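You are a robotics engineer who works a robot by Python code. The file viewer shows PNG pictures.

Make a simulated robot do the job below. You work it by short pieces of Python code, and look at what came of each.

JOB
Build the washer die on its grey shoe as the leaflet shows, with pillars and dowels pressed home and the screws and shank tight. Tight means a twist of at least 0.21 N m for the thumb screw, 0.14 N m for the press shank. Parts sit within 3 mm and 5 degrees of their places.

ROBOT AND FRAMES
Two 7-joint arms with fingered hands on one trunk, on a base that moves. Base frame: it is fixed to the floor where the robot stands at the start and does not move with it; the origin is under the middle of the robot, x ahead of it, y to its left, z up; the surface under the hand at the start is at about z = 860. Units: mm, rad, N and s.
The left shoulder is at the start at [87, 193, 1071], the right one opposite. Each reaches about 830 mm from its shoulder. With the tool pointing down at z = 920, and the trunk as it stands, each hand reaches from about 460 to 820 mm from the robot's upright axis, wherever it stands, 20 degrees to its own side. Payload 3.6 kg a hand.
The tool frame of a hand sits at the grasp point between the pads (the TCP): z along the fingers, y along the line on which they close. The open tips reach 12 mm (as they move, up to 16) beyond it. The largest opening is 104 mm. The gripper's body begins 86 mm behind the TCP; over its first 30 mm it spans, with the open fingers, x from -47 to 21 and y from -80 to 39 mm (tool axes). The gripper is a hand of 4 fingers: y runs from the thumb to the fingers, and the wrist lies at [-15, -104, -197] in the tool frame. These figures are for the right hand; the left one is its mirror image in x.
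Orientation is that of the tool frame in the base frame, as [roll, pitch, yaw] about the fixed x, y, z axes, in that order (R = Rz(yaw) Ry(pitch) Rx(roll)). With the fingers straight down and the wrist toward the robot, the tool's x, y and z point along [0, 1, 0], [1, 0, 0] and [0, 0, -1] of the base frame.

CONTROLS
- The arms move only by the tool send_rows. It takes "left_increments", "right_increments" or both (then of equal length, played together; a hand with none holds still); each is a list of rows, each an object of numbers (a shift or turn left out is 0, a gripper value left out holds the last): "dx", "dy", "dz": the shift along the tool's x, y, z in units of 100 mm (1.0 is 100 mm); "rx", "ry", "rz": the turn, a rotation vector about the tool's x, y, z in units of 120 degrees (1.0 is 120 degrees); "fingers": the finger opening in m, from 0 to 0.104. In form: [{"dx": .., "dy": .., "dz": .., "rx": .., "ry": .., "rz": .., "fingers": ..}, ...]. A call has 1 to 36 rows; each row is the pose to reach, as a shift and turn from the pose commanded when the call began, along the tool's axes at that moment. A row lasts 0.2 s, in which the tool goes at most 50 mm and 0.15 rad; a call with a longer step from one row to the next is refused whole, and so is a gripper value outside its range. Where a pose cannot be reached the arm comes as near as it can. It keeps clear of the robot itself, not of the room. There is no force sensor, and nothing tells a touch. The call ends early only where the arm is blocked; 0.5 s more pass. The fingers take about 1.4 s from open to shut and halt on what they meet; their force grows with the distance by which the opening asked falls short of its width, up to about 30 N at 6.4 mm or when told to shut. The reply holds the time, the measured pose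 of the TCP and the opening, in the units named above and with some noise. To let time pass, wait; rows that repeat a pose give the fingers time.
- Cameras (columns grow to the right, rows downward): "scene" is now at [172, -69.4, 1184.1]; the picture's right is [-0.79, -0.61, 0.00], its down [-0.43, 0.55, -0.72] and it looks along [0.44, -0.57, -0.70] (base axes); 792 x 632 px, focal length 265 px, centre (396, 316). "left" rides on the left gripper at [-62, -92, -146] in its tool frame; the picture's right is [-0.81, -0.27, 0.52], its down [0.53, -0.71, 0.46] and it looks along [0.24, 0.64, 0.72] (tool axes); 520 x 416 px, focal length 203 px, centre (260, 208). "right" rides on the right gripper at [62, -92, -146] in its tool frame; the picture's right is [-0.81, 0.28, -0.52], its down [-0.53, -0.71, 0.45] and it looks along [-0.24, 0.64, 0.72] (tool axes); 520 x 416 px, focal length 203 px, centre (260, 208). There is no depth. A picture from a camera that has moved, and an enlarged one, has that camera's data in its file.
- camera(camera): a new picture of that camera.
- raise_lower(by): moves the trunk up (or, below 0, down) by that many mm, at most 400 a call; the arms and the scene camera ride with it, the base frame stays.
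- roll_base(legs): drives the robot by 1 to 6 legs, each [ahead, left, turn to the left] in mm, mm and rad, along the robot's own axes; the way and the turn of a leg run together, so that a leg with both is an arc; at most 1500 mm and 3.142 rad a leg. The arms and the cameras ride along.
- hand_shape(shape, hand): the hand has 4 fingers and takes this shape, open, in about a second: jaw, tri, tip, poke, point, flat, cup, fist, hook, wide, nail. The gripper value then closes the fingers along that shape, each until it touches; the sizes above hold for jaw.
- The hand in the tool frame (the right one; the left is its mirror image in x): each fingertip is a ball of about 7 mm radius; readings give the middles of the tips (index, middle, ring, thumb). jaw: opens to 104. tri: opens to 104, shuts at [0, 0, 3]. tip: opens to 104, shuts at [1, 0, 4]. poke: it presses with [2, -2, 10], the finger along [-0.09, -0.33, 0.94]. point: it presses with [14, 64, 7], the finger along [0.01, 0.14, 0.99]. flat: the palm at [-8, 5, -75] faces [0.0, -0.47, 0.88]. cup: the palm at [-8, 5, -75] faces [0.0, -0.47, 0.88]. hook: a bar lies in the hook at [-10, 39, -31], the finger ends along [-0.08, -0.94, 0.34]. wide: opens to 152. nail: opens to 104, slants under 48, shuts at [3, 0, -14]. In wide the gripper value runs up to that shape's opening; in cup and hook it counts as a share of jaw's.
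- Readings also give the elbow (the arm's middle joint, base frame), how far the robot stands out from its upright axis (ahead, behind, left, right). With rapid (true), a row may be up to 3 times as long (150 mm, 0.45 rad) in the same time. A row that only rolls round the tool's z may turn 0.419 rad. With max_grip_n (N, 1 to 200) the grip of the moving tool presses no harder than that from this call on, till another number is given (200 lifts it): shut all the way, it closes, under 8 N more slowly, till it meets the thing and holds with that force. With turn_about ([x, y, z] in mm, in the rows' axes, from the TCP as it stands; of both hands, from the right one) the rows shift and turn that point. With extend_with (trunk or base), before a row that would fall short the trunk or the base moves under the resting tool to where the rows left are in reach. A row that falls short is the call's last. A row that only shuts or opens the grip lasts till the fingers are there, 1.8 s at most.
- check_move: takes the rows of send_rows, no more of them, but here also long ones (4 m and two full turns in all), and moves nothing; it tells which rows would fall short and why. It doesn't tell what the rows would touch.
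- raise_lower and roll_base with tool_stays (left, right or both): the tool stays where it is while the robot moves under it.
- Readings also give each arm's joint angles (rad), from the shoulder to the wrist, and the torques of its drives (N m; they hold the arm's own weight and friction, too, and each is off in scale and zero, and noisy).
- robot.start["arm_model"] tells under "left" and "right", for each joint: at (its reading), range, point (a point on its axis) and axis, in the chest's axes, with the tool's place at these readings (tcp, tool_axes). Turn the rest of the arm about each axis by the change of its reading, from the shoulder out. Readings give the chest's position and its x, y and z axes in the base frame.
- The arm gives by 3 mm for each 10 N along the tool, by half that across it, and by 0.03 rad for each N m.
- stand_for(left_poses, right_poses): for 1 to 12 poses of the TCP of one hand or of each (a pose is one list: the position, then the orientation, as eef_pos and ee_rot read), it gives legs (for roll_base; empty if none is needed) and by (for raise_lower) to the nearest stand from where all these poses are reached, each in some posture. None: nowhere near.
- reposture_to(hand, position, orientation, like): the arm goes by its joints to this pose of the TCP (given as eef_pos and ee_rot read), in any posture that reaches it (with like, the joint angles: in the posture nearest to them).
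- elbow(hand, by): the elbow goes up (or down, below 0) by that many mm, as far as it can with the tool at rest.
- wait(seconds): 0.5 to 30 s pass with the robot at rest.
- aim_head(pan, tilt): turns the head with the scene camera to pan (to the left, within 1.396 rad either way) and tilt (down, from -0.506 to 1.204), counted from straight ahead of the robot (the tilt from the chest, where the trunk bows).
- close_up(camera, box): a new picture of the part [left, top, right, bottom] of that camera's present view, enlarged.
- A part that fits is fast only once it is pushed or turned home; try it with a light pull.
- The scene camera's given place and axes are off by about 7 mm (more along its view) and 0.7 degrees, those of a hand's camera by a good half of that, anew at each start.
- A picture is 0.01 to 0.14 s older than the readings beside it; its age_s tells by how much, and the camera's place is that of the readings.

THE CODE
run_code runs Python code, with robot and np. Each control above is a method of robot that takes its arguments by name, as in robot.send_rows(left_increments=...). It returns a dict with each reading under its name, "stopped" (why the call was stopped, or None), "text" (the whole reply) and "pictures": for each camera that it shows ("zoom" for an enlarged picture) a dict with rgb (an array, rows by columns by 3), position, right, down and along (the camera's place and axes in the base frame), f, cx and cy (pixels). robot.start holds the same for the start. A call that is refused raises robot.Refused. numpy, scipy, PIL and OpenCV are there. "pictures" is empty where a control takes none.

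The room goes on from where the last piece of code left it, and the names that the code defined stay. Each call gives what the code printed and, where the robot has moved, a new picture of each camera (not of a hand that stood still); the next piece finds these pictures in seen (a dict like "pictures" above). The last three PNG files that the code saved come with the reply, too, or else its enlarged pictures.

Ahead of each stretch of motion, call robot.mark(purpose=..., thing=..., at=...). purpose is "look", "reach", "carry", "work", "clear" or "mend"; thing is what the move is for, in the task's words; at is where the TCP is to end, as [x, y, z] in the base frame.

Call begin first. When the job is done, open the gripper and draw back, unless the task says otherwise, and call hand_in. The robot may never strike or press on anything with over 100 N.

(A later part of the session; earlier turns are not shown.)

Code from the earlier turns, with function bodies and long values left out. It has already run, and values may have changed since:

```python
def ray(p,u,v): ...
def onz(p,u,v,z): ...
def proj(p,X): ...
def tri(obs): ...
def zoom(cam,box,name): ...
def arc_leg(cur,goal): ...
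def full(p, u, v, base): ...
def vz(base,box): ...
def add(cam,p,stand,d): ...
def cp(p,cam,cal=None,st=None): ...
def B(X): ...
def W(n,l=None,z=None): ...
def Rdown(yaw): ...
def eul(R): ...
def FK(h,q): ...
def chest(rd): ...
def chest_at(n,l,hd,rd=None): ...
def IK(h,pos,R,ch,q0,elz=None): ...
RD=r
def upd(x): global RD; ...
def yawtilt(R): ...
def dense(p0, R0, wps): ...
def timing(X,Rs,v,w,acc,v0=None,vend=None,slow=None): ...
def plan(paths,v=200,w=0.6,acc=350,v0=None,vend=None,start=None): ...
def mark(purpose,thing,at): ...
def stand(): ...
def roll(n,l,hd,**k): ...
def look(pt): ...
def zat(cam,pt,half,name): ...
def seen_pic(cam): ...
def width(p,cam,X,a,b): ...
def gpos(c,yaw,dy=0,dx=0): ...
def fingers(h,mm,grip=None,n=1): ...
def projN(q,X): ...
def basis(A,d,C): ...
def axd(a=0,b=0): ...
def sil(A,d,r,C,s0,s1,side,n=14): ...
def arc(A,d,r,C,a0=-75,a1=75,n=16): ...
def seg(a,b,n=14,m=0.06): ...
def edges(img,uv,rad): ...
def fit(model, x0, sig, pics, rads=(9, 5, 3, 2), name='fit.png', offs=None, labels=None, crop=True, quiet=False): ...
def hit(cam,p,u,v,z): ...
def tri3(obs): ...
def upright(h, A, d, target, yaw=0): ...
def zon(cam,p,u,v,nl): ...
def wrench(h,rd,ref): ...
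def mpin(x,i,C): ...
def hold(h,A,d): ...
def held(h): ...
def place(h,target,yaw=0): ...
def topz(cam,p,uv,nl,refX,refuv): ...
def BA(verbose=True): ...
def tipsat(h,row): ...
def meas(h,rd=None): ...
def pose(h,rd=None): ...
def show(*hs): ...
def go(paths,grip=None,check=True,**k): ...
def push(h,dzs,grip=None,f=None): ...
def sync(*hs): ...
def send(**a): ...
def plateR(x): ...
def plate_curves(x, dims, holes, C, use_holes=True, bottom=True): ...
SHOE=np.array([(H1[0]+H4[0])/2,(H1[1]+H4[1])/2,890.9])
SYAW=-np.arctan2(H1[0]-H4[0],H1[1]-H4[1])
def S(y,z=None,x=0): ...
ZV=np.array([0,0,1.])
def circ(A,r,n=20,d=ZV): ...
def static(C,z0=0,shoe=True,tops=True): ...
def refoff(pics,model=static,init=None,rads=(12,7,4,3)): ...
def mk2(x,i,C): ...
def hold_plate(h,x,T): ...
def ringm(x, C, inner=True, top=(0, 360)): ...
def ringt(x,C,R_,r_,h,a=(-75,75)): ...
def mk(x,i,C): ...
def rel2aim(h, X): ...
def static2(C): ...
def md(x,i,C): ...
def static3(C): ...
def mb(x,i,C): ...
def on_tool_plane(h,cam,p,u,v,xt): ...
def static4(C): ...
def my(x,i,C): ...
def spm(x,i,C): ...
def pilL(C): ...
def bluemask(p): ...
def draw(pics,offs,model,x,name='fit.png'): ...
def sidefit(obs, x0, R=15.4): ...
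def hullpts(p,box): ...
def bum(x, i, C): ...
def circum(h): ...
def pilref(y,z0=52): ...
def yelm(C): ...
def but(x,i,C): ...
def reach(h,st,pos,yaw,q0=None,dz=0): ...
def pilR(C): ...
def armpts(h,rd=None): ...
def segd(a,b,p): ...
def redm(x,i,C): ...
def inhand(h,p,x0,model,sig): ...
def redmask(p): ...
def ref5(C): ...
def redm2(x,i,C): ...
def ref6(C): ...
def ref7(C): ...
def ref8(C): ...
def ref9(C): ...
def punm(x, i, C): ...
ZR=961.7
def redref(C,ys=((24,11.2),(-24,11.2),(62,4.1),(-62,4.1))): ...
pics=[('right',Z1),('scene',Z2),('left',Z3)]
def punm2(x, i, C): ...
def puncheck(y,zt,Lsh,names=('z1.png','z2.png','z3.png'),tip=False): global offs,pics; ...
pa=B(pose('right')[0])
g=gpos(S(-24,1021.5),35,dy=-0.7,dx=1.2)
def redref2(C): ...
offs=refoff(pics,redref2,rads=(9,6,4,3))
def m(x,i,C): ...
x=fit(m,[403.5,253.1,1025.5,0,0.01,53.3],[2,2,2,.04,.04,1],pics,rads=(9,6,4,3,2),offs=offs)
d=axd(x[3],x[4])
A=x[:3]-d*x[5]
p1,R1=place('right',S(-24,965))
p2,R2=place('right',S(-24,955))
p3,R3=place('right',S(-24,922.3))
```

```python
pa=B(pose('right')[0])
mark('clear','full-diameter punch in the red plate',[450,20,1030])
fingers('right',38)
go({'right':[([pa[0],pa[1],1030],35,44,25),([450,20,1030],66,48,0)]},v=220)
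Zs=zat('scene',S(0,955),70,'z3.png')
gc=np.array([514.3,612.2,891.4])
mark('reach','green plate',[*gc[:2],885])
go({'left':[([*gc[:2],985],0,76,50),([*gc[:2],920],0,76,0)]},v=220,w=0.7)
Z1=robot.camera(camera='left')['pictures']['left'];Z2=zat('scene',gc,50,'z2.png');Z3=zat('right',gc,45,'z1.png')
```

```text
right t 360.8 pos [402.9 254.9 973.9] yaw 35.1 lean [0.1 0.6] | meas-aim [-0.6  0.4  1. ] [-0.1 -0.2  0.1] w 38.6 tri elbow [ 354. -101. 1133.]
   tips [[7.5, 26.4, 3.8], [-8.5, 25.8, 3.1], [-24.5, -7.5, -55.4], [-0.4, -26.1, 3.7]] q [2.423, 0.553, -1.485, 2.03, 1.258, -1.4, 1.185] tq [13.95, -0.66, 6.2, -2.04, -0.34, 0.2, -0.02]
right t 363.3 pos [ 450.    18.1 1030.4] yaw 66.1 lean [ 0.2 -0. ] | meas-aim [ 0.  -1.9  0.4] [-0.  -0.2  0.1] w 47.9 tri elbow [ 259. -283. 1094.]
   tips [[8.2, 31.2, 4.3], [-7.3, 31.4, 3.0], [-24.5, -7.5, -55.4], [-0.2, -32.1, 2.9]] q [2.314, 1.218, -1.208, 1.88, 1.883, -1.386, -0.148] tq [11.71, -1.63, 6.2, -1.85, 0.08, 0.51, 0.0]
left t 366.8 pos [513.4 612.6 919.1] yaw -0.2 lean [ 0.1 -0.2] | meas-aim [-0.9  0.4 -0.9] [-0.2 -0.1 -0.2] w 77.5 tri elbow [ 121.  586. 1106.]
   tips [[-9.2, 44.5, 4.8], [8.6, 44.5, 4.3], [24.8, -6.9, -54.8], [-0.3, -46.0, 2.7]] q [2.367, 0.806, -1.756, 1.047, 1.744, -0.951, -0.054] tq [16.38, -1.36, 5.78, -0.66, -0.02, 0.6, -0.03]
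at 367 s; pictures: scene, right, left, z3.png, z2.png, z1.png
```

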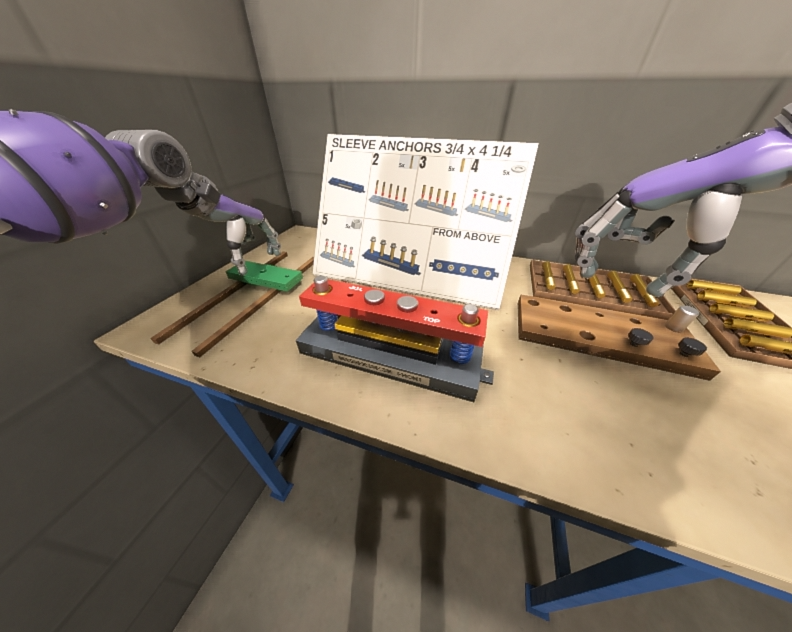

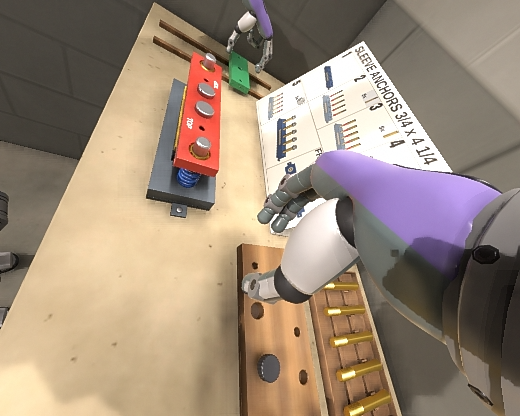

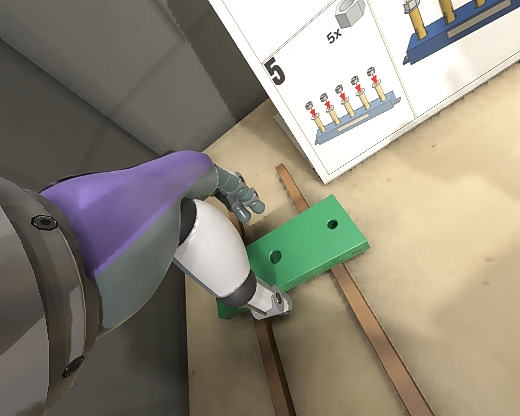

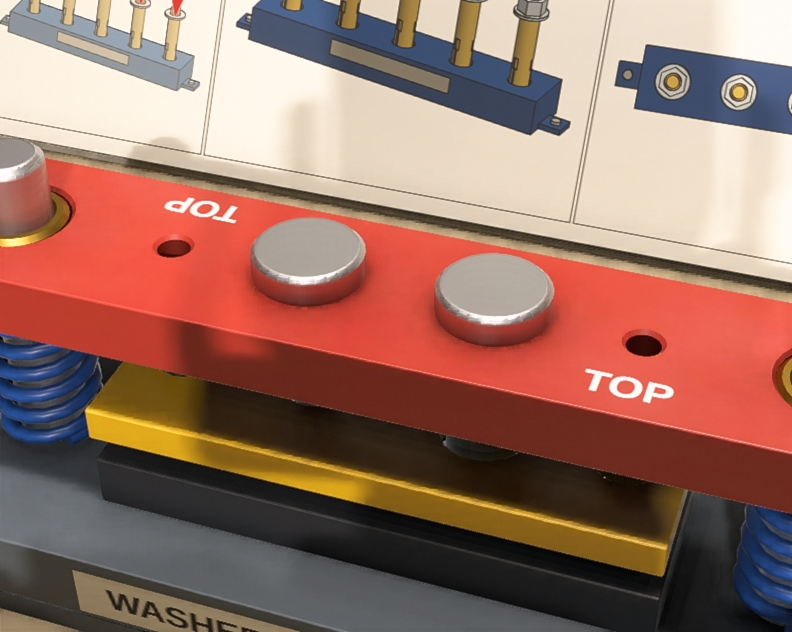

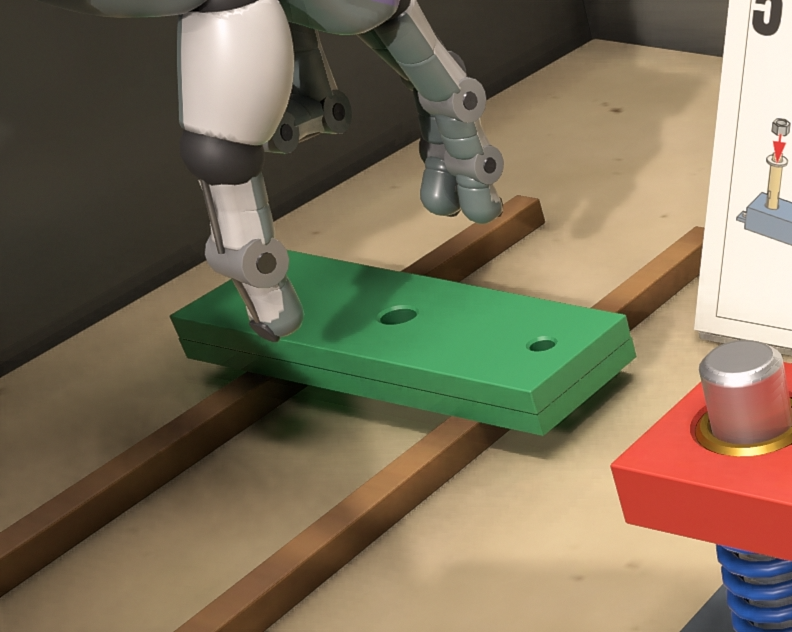

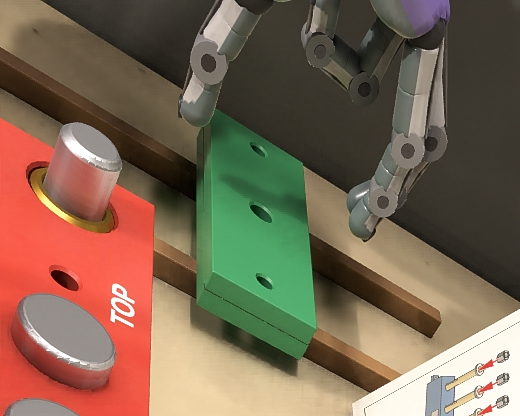

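```python
def grm(x,i,C,bots=([0,3],[0,3],[0,3])): return plate_curves(x,(x[6],x[7],x[8]),[(0,x[9]),(62,x[10]),(-62,x[10])],C,bottom=bots[i])
pics=[('left',Z1),('scene',Z2),('right',Z3)]
xg=fit(grm,[*gc,0,0,0,156,55.5,19,7,5.3],[3,3,2,.02,1e-4,1e-4,2,1,2,1,1],pics,rads=(7,5,3,2))
xl=fit(grm,xg,[3,3,2,.02,1e-4,1e-4,.01,.01,.01,.01,.01],pics[:1],rads=(4,3,2),name=None)
print(np.degrees(xg[3]),np.degrees(xl[3]),rel2aim('left',xl[:3]))
```

```text
fit [515.461 613.687 889.884  -0.003   0.     -0.    156.251  56.125  17.445   6.001   4.086] sd [0.104 0.163 0.101 0.001 0.    0.    0.345 0.159 0.127 0.118 0.109] med px 0.27
fit [514.959 613.967 890.522  -0.007   0.     -0.    156.251  56.125  17.445   6.001   4.086] sd [0.31  0.212 0.597 0.004 0.    0.    0.01  0.01  0.01  0.01  0.01 ] med px 0.23
-0.1594797066511462 -0.42441838685866085 [515.761 613.686 891.424]
at 367 s; pictures: fit.png
```

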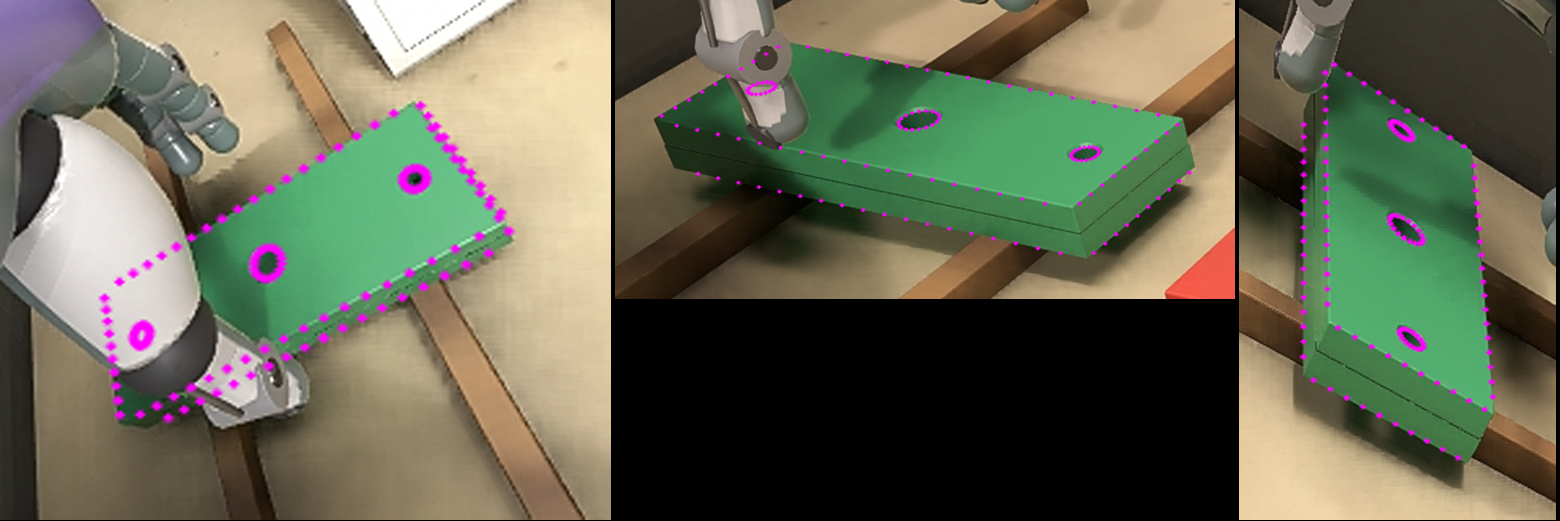

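```python
g=gpos([515.5,613.7,884.8],-0.2,dy=-0.7)
mark('reach','green plate',g)
go({'left':[(g,-0.2,72,0)]},v=80)
RD0=RD
fingers('left',0,grip=20)
assert 44<RD['left_gripper_width']<58
mark('carry','green plate onto the red plate',[403,278,975])
go({'left':[(g+[0,0,25],-0.2,None,0)]},v=60,acc=150)
print(wrench('left',RD,RD0))
Z1=robot.camera(camera='left')['pictures']['left'];Z2=zat('scene',gc+[0,0,20],50,'z2.png');Z3=zat('right',gc+[0,0,20],45,'z1.png')
pics=[('left',Z1),('scene',Z2),('right',Z3)]
sgg=[3,3,4,.02,.03,.03,.01,.01,.01,.01,.01]
xg2=fit(grm,[*xg[:2],xg[2]+23.5,*xg[3:]],sgg,pics,rads=(10,7,5,3,2));print(np.degrees(xg2[3:6]))
inhand('left',Z1,xg2,grm,sgg);
```

```text
left t 368.1 pos [517.1 614.1 885. ] yaw -0.2 lean [ 0.1 -0.2] | meas-aim [0.9 0.4 0.2] [-0.2 -0.1  0. ] w 73.6 tri elbow [ 125.  588. 1087.]
   tips [[-8.0, 42.8, 4.5], [9.5, 43.4, 3.2], [24.8, -6.9, -54.8], [-0.6, -44.1, 3.1]] q [2.293, 0.805, -1.747, 1.04, 1.726, -0.888, -0.061] tq [16.44, -0.13, 5.76, -0.55, 0.0, 0.61, -0.02]
left t 369.6 pos [517.4 614.1 884.9] yaw -0.2 lean [ 0.2 -0.2] | meas-aim [1.2 0.4 0.1] [-0.2 -0.2  0. ] w 55.0 tri elbow [ 125.  588. 1087.]
   tips [[-7.9, 31.8, 4.9], [9.1, 32.5, 2.7], [24.8, -6.9, -54.8], [-0.3, -36.5, 3.2]] q [2.293, 0.805, -1.747, 1.04, 1.726, -0.888, -0.061] tq [16.06, -0.65, 5.67, -1.02, 0.06, 0.28, -0.11]
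left t 370.9 pos [516.3 616.  909.3] yaw -0.2 lean [ 0.1 -0.2] | meas-aim [ 0.1  2.3 -0.5] [-0.2 -0.1  0. ] w 46.4 tri elbow [ 126.  584. 1102.]
   tips [[-9.4, 30.7, 3.4], [8.0, 30.2, 4.9], [25.1, -6.5, -66.0], [0.0, -32.9, 2.6]] q [2.339, 0.798, -1.751, 1.028, 1.744, -0.932, -0.068] tq [22.86, -1.39, 10.04, -1.43, 0.25, 1.62, 0.01]
(array([ 2.7,  1.1, 11.7]), array([-0.22,  0.71, -0.25]))
fit [515.226 614.401 914.502  -0.001  -0.004   0.038 156.251  56.125  17.445   6.001   4.086] sd [0.101 0.131 0.089 0.002 0.003 0.001 0.01  0.01  0.01  0.01  0.01 ] med px 0.30
[-0.044 -0.224  2.166]
plate top centre in tool [-1.8 -0.7 -5.3] long axis [0.999 0.01  0.041] normal [ 0.041 -0.    -0.999]
at 371 s; pictures: scene, left, z2.png, z1.png, fit.png
```

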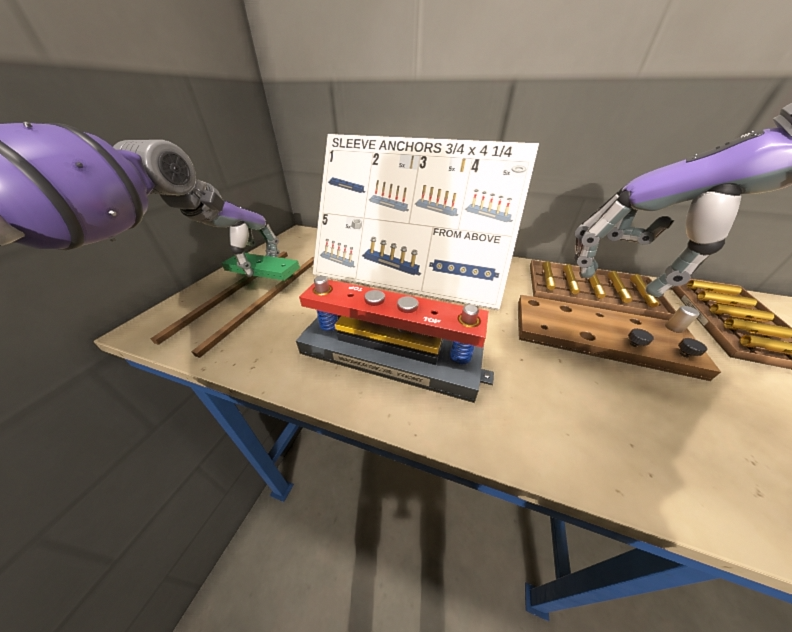

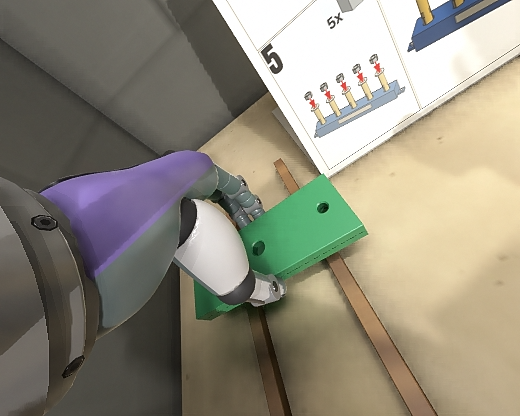

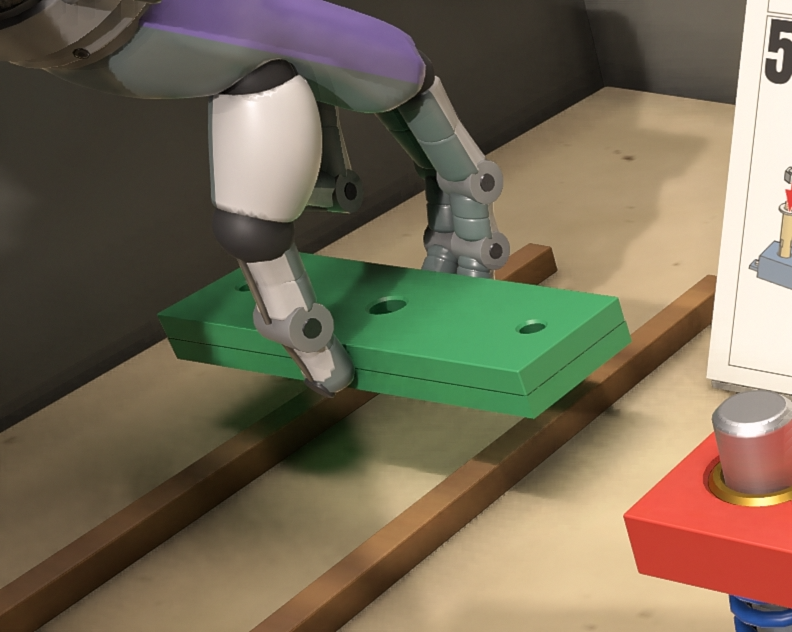

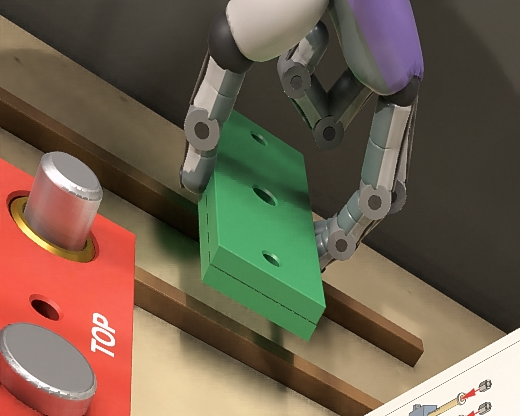

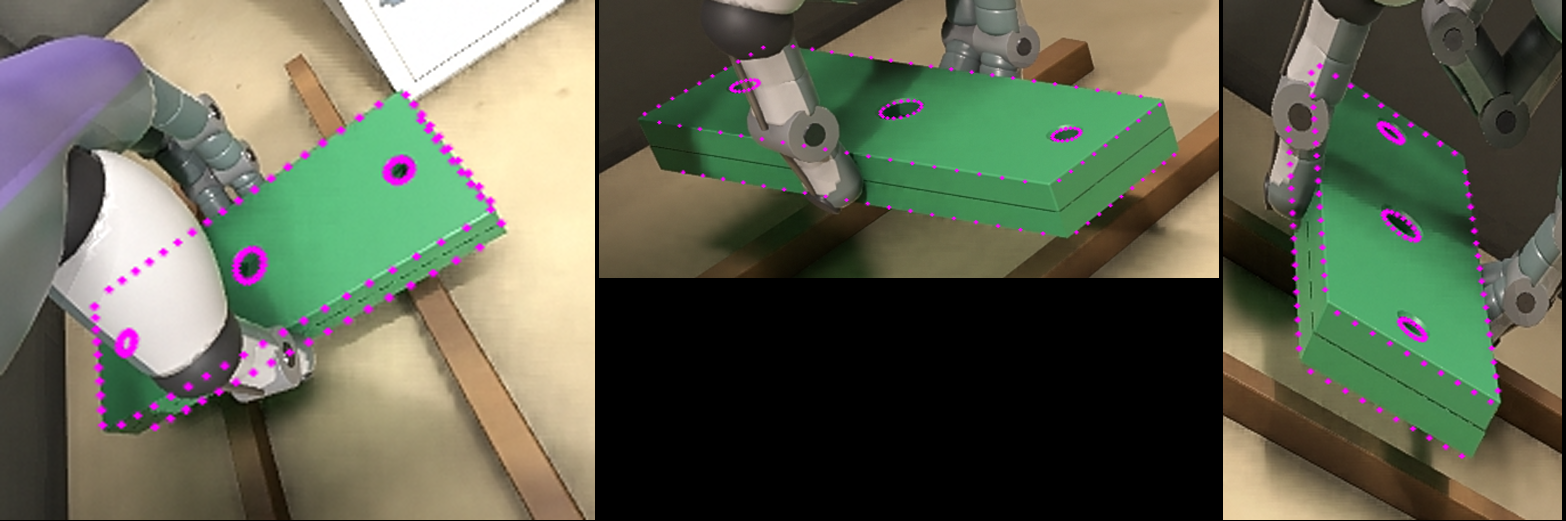

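```python
TG=17.45
hold_plate('left',xg2,TG)
ph,Rh=place('left',[*SHOE[:2],976],np.degrees(SYAW-xg2[3]));print(ph,yawtilt(Rh))
pa=B(pose('left')[0])
go({'left':[([pa[0]-15,pa[1]-10,1018],Rh,None,60),([*ph[:2],1018],Rh,None,22),(ph,Rh,None,0)]},v=180,acc=220,grip=25)
Z1=zoom('left',[120,110,440,366],'z1.png');Z2=zat('scene',S(0,965),85,'z2.png');Z3=zat('right',S(0,970),55,'z3.png')
```

```text
in tool [ 0.  -0.9 12.7] [ 0.038 -0.004 -0.999]
[404.26  277.155 988.721] (np.float64(-0.28986753670762433), array([-0.221,  2.166]))
left t 375.4 pos [404.4 278.2 989.8] yaw -0.2 lean [-0.2  2.2] | meas-aim [0.1 1.  1.1] [ 0.1 -0.   0.1] w 43.9 tri elbow [ 155.  535. 1184.]
   tips [[-8.0, 31.6, 4.7], [8.0, 30.2, 4.9], [25.1, -3.5, -66.6], [-0.8, -34.8, 2.4]] q [2.628, 0.579, -1.674, 2.012, 1.365, -1.323, 1.208] tq [17.7, 1.33, 9.81, -3.82, -1.54, 0.53, 0.0]
at 375 s; pictures: scene, left, z1.png, z2.png, z3.png
```

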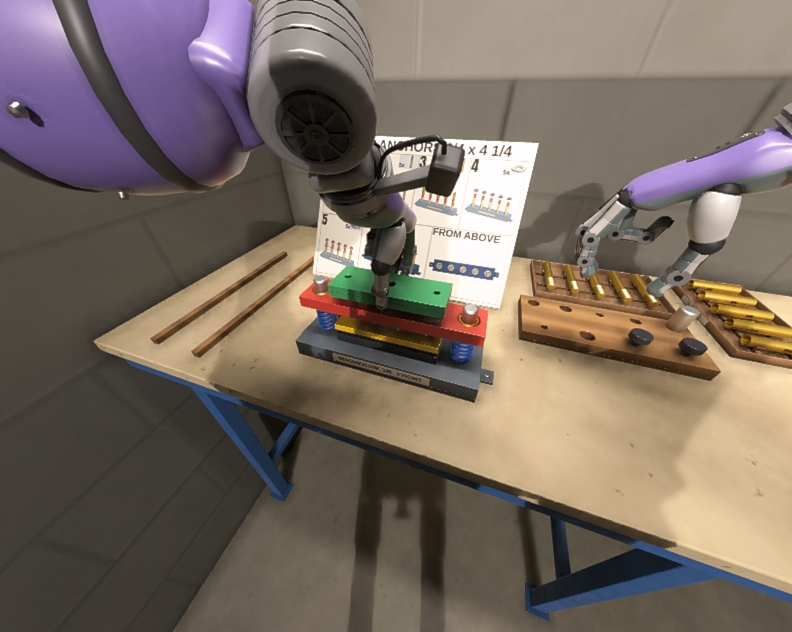

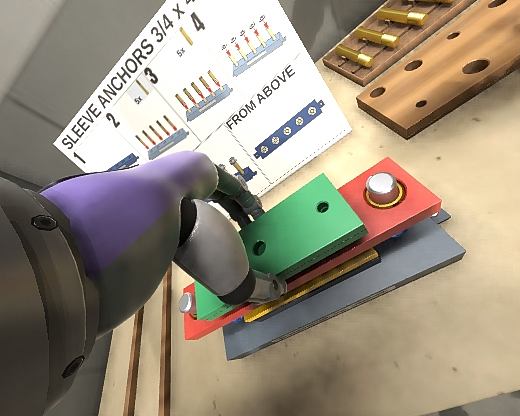

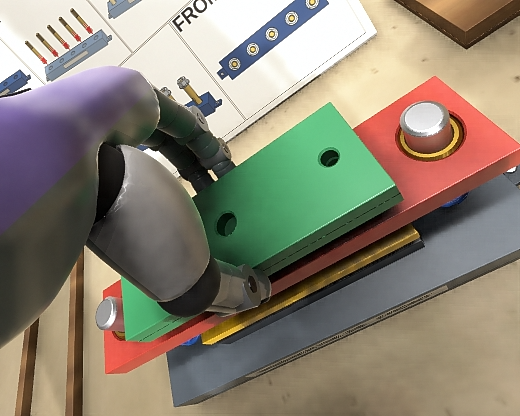

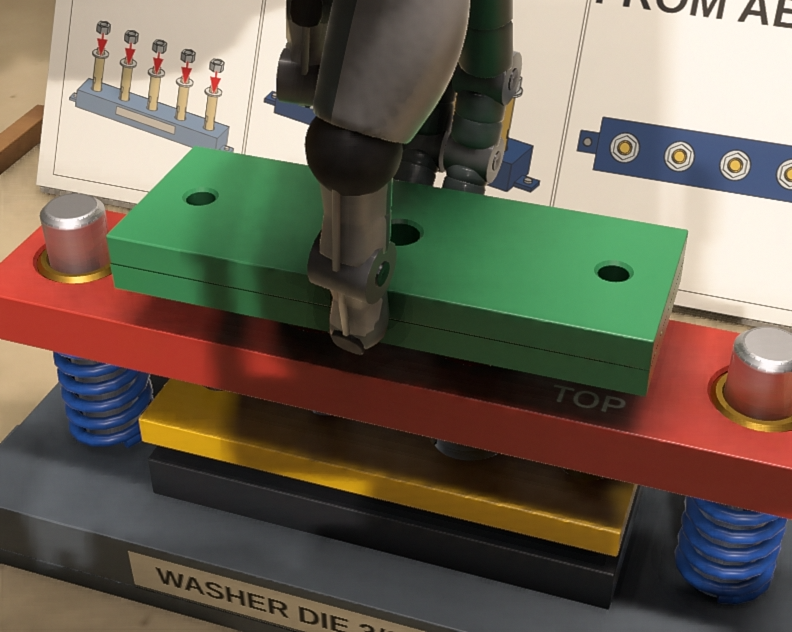

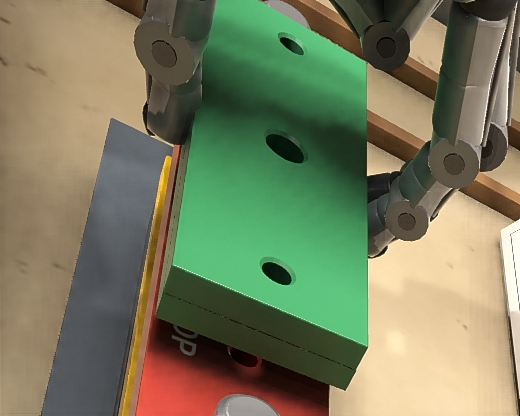

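```python
def redref3(C,i):
    f=lambda x,y,z=ZR: S(y,z,x);hw=27.9;L=131.1
    ends=[circ(S(-108,ZR),15.6,24),circ(S(108,ZR),15.6,24)]
    if i==0: return [seg(f(-hw,-L),f(-hw,60),24),seg(f(-hw,-L),f(hw,-L),12),seg(f(hw,-L),f(hw,-90),8),ends[0],seg(f(-hw,L),f(0,L),6),seg(f(-hw,L),f(-hw,95),6)]
    if i==1: return [seg(f(-hw,-L),f(-hw,L),36),seg(f(-hw,-L),f(hw,-L),12),seg(f(-hw,L),f(10,L),10),seg(f(hw,-L),f(hw,-85),8),arc(S(-108,ZR),ZV,15.6,C,-110,110),arc(S(108,ZR),ZV,15.6,C,-110,110)]
    return [seg(f(-hw,-L),f(-hw,-20),20),seg(f(-hw,-L),f(hw,-L),14),seg(f(hw,-L),f(hw,-60),14),arc(S(-108,ZR),ZV,15.6,C,-120,120,20)]
def greencheck(z0):
    global pics,offs
    Z1=zoom('left',[135,110,455,366],'z1.png');Z2=zat('scene',S(-8,965),118,'z2.png');Z3=zat('right',S(-25,970),80,'z3.png')
    pics=[('left',Z1),('scene',Z2),('right',Z3)]
    offs=[refoff([pics[i]],lambda C: redref3(C,i),rads=(7,5,3,2))[0] for i in range(3)]
    draw(pics,offs,lambda x,i,C: redref3(C,i),None,'z1.png')
    bots=([0],[0,3],[3])
    for sel in ([0],[1],[2],[1,2],[0,1,2]):
        x=fit(lambda x,i,C: grm(x,sel[i],C,bots),[*SHOE[:2],z0,SYAW,0,0,156.2,56,17.45,6.0,4.1],[3,3,3,.02,.03,.03,.3,.2,.3,.2,.2],[pics[i] for i in sel],rads=(8,5,3,2),offs=[offs[i] for i in sel],quiet=True)
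        print(sel,'off',np.round(x[:3]-[*SHOE[:2],0],1),'deg',np.round(np.degrees(x[3:6]-[SYAW,0,0]),2))
    return x
xh=greencheck(993.5)
```

```text
left off [ 0.4 -1.1] inl 66 / 73 sd [0.28 0.22]
scene off [ 1.7 -2.3] inl 80 / 94 sd [0.24 0.19]
right off [2.4 1.1] inl 66 / 70 sd [0.2  0.24]
[0] off [ -1.9  -0.3 994.3] deg [ 0.77 -0.17 -0.37]
[1] off [ -1.7  -0.5 993.6] deg [0.46 0.   0.25]
[2] off [ -1.    0.9 992.7] deg [ 0.42 -0.06  0.1 ]
[1, 2] off [ -1.3  -0.3 993.3] deg [ 0.43 -0.15  0.26]
[0, 1, 2] off [ -1.3  -0.2 993.3] deg [ 0.45 -0.01  0.25]
at 375 s; pictures: z3.png, z1.png, fit.png
```

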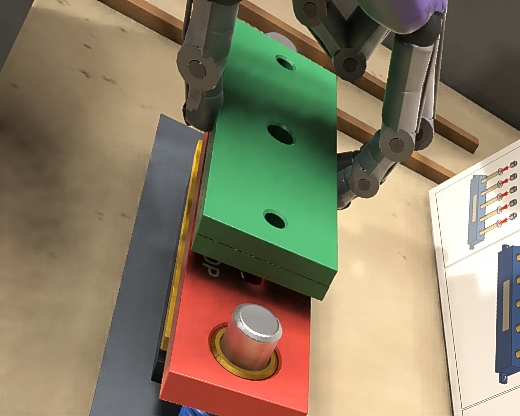

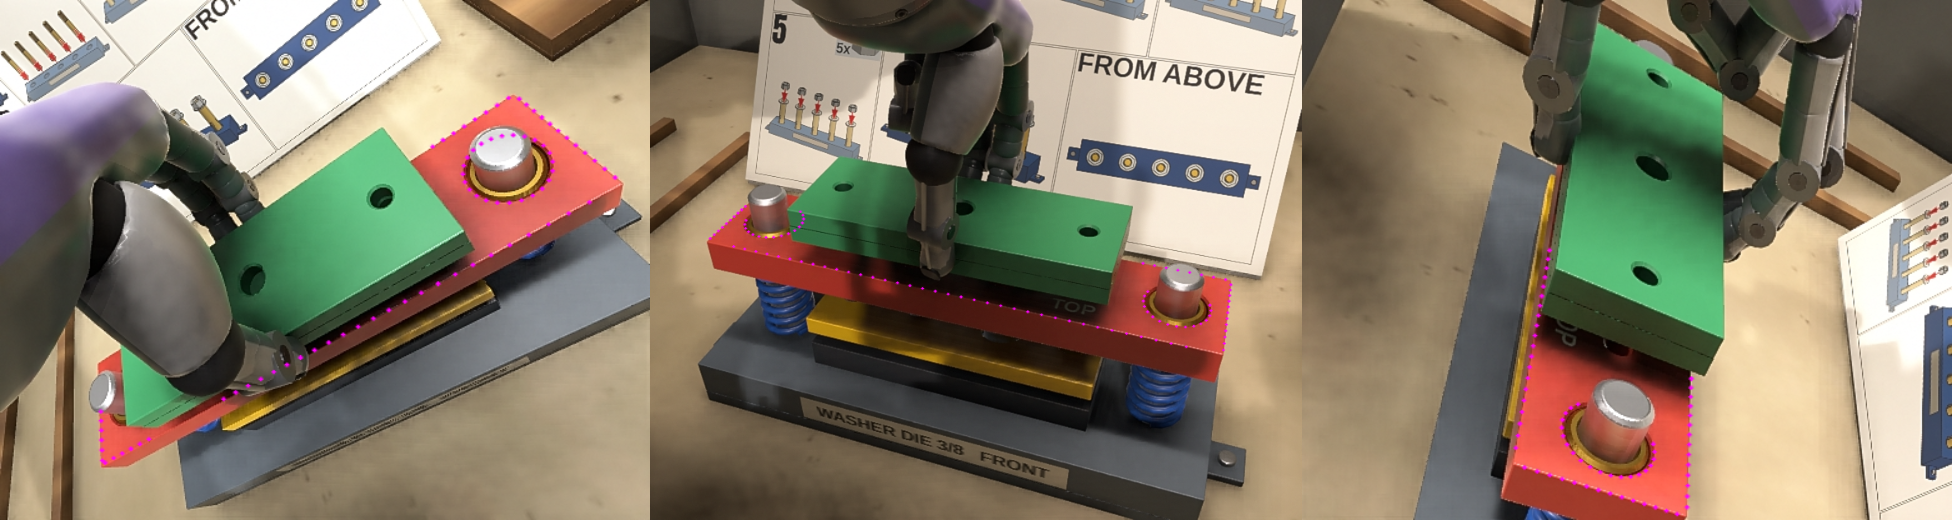

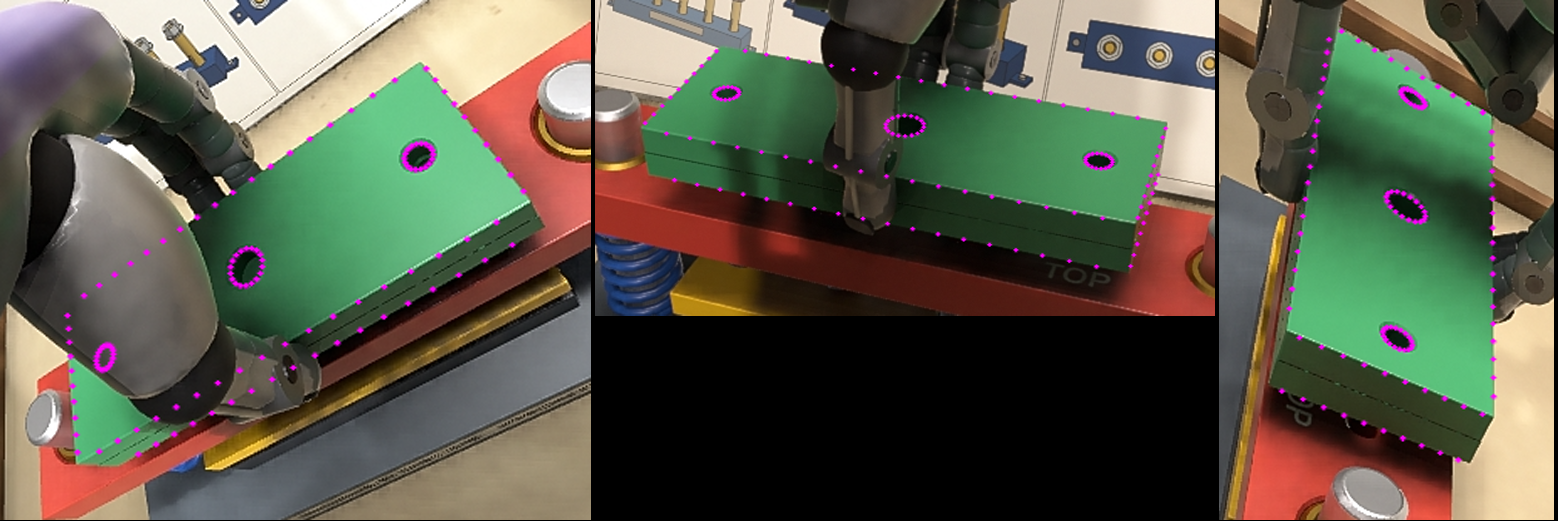

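```python
hold_plate('left',xh,TG)
p1,R1=place('left',[*SHOE[:2],972.3],-0.3);p2,R2=place('left',[*SHOE[:2],963.7],-0.3)
RD0=RD
go({'left':[(p1,R1,None,0.5),(p2,R2,None,0)]},v=14,w=0.05,acc=80)
print(wrench('left',RD,RD0))
xh=greencheck(981.2)
```

```text
in tool [-0.3 -2.2 12.8] [ 0.042 -0.004 -0.999]
left t 376.7 pos [405.1 277.6 978.5] yaw -0.7 lean [-0.2  2.2] | meas-aim [-0.4  0.2  2. ] [-0.2  0.  -0.1] w 43.5 tri elbow [ 158.  538. 1178.]
   tips [[-8.5, 31.0, 4.6], [10.2, 31.0, 3.8], [25.1, -3.5, -66.6], [0.1, -34.5, 3.2]] q [2.604, 0.583, -1.684, 2.026, 1.333, -1.309, 1.216] tq [17.33, 1.48, 10.04, -3.36, -1.58, 0.56, 0.02]
(array([-1.6,  0. , -0.3]), array([-0.04, -0.39,  0.01]))
left off [ 1.2 -1.9] inl 65 / 74 sd [0.27 0.22]
scene off [ 1.5 -2.1] inl 76 / 94 sd [0.24 0.18]
right off [2.4 1. ] inl 62 / 66 sd [0.2  0.24]
[0] off [ -0.5  -0.  981.1] deg [-0.49  0.28 -1.29]
[1] off [  0.5   0.1 980.1] deg [ 0.14  0.29 -1.23]
[2] off [ -0.5   0.3 980.6] deg [-0.67  0.67 -0.71]
[1, 2] off [ -0.6  -0.1 980.9] deg [-0.64  0.46 -0.65]
[0, 1, 2] off [ -0.6  -0.  980.9] deg [-0.68  0.41 -0.64]
at 377 s; pictures: scene, left, z3.png, z1.png, fit.png
```

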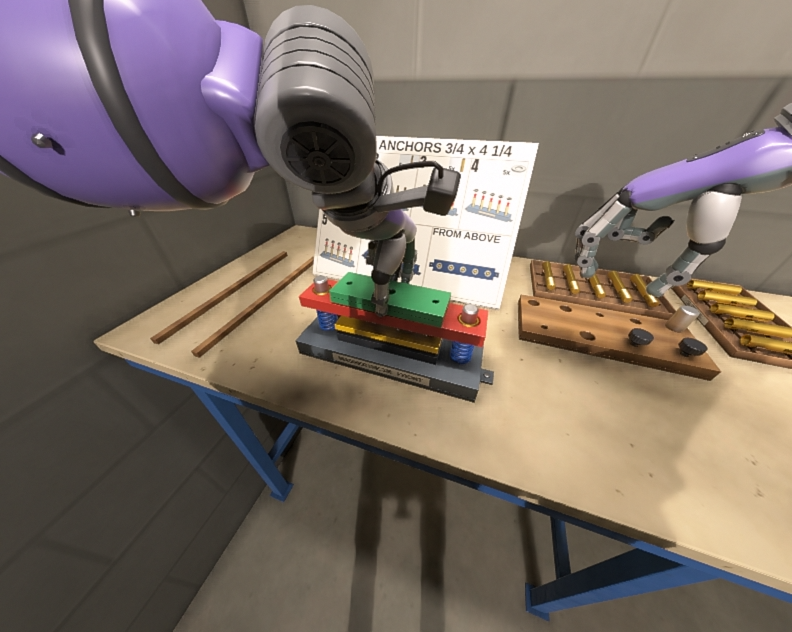

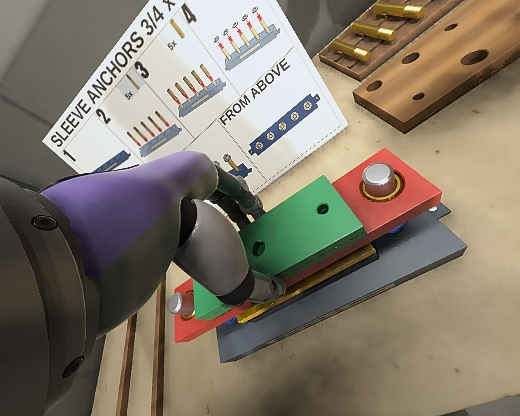

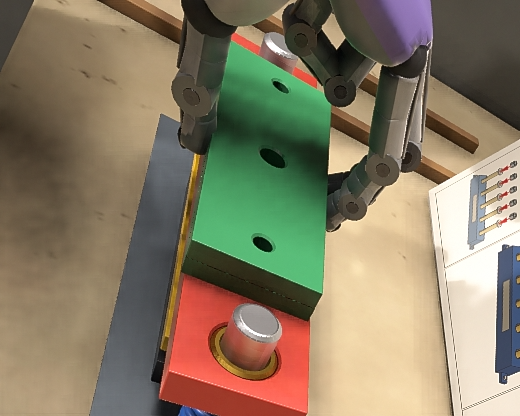

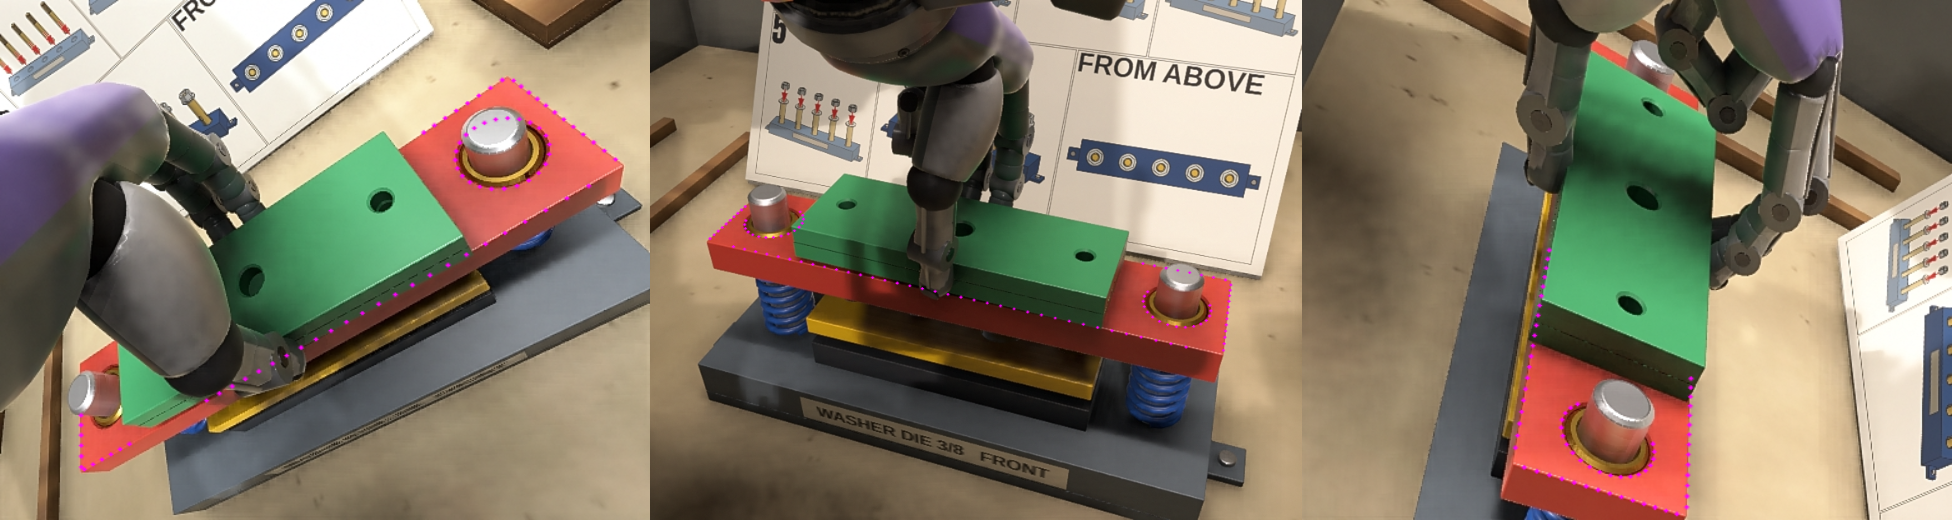

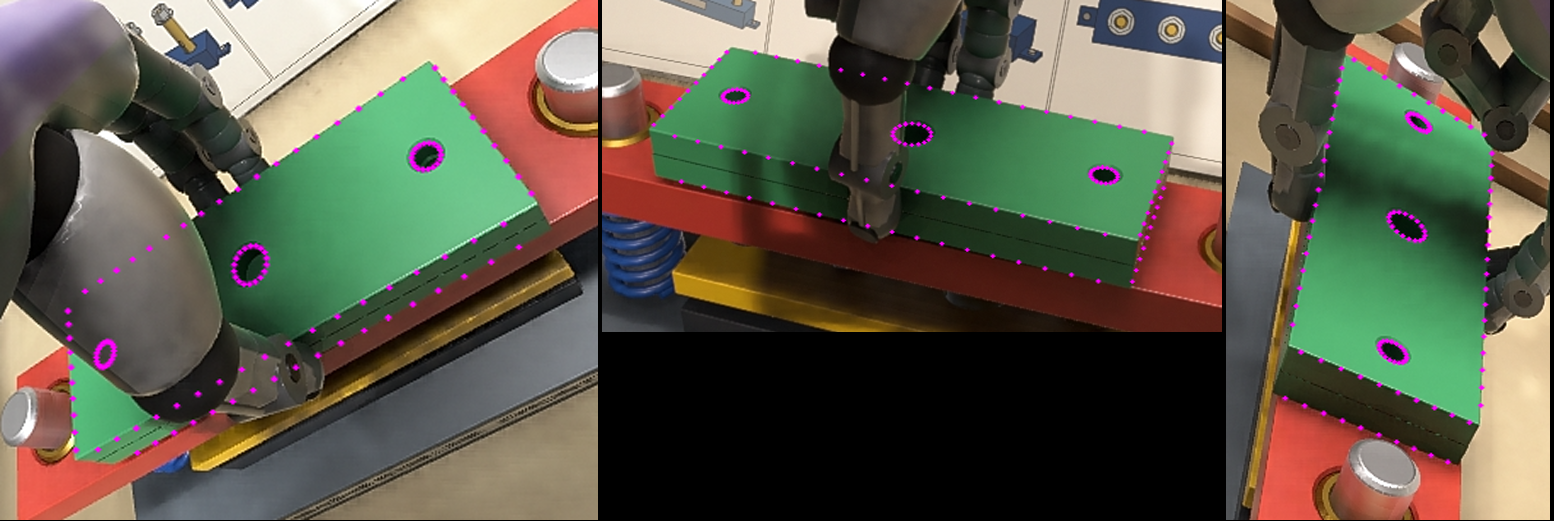

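```python
hold_plate('left',xh,TG)
p1,R1=place('left',[SHOE[0],SHOE[1],962.7],0.6);p2,R2=place('left',[SHOE[0],SHOE[1],960.0],0.6)
go({'left':[(p1,R1,None,0.2),(p2,R2,None,0)]},v=6,w=0.04,acc=50)
print(wrench('left',RD,RD0))
xh=greencheck(979.2)
```

```text
in tool [-0.1 -2.9 13.1] [ 0.031  0.003 -1.   ]
left t 377.9 pos [407.2 277.5 978.7] yaw -0.1 lean [0.4 1.7] | meas-aim [1.1 0.1 5.6] [-0.1 -0.2 -0.1] w 39.4 tri elbow [ 154.  539. 1175.]
   tips [[-8.9, 26.6, 3.6], [8.9, 27.4, 2.9], [25.1, -3.5, -66.6], [0.9, -31.7, 2.5]] q [2.601, 0.583, -1.681, 2.023, 1.326, -1.307, 1.227] tq [11.94, -0.65, 5.49, -2.12, -0.23, 0.36, -0.07]
(array([  1.4,  -2.4, -12.8]), array([0.16, 0.27, 0.04]))
left off [-4.7 -2.3] inl 45 / 72 sd [0.34 0.24]
scene off [ 2.3 -3.4] inl 74 / 94 sd [0.25 0.27]
right off [3.1 0.7] inl 64 / 67 sd [0.18 0.25]
[0] off [  1.1  -0.2 977.3] deg [-0.36  0.56 -0.07]
[1] off [  0.6   0.4 979. ] deg [-0.26  0.66 -0.15]
[2] off [  0.6   0.9 979.2] deg [-0.4   0.39 -0.15]
[1, 2] off [  0.4   0.5 979.3] deg [-0.37  0.52 -0.04]
[0, 1, 2] off [  0.3   0.2 979.3] deg [-0.41  0.34 -0.03]
at 378 s; pictures: scene, left, z3.png, z1.png, fit.png
```

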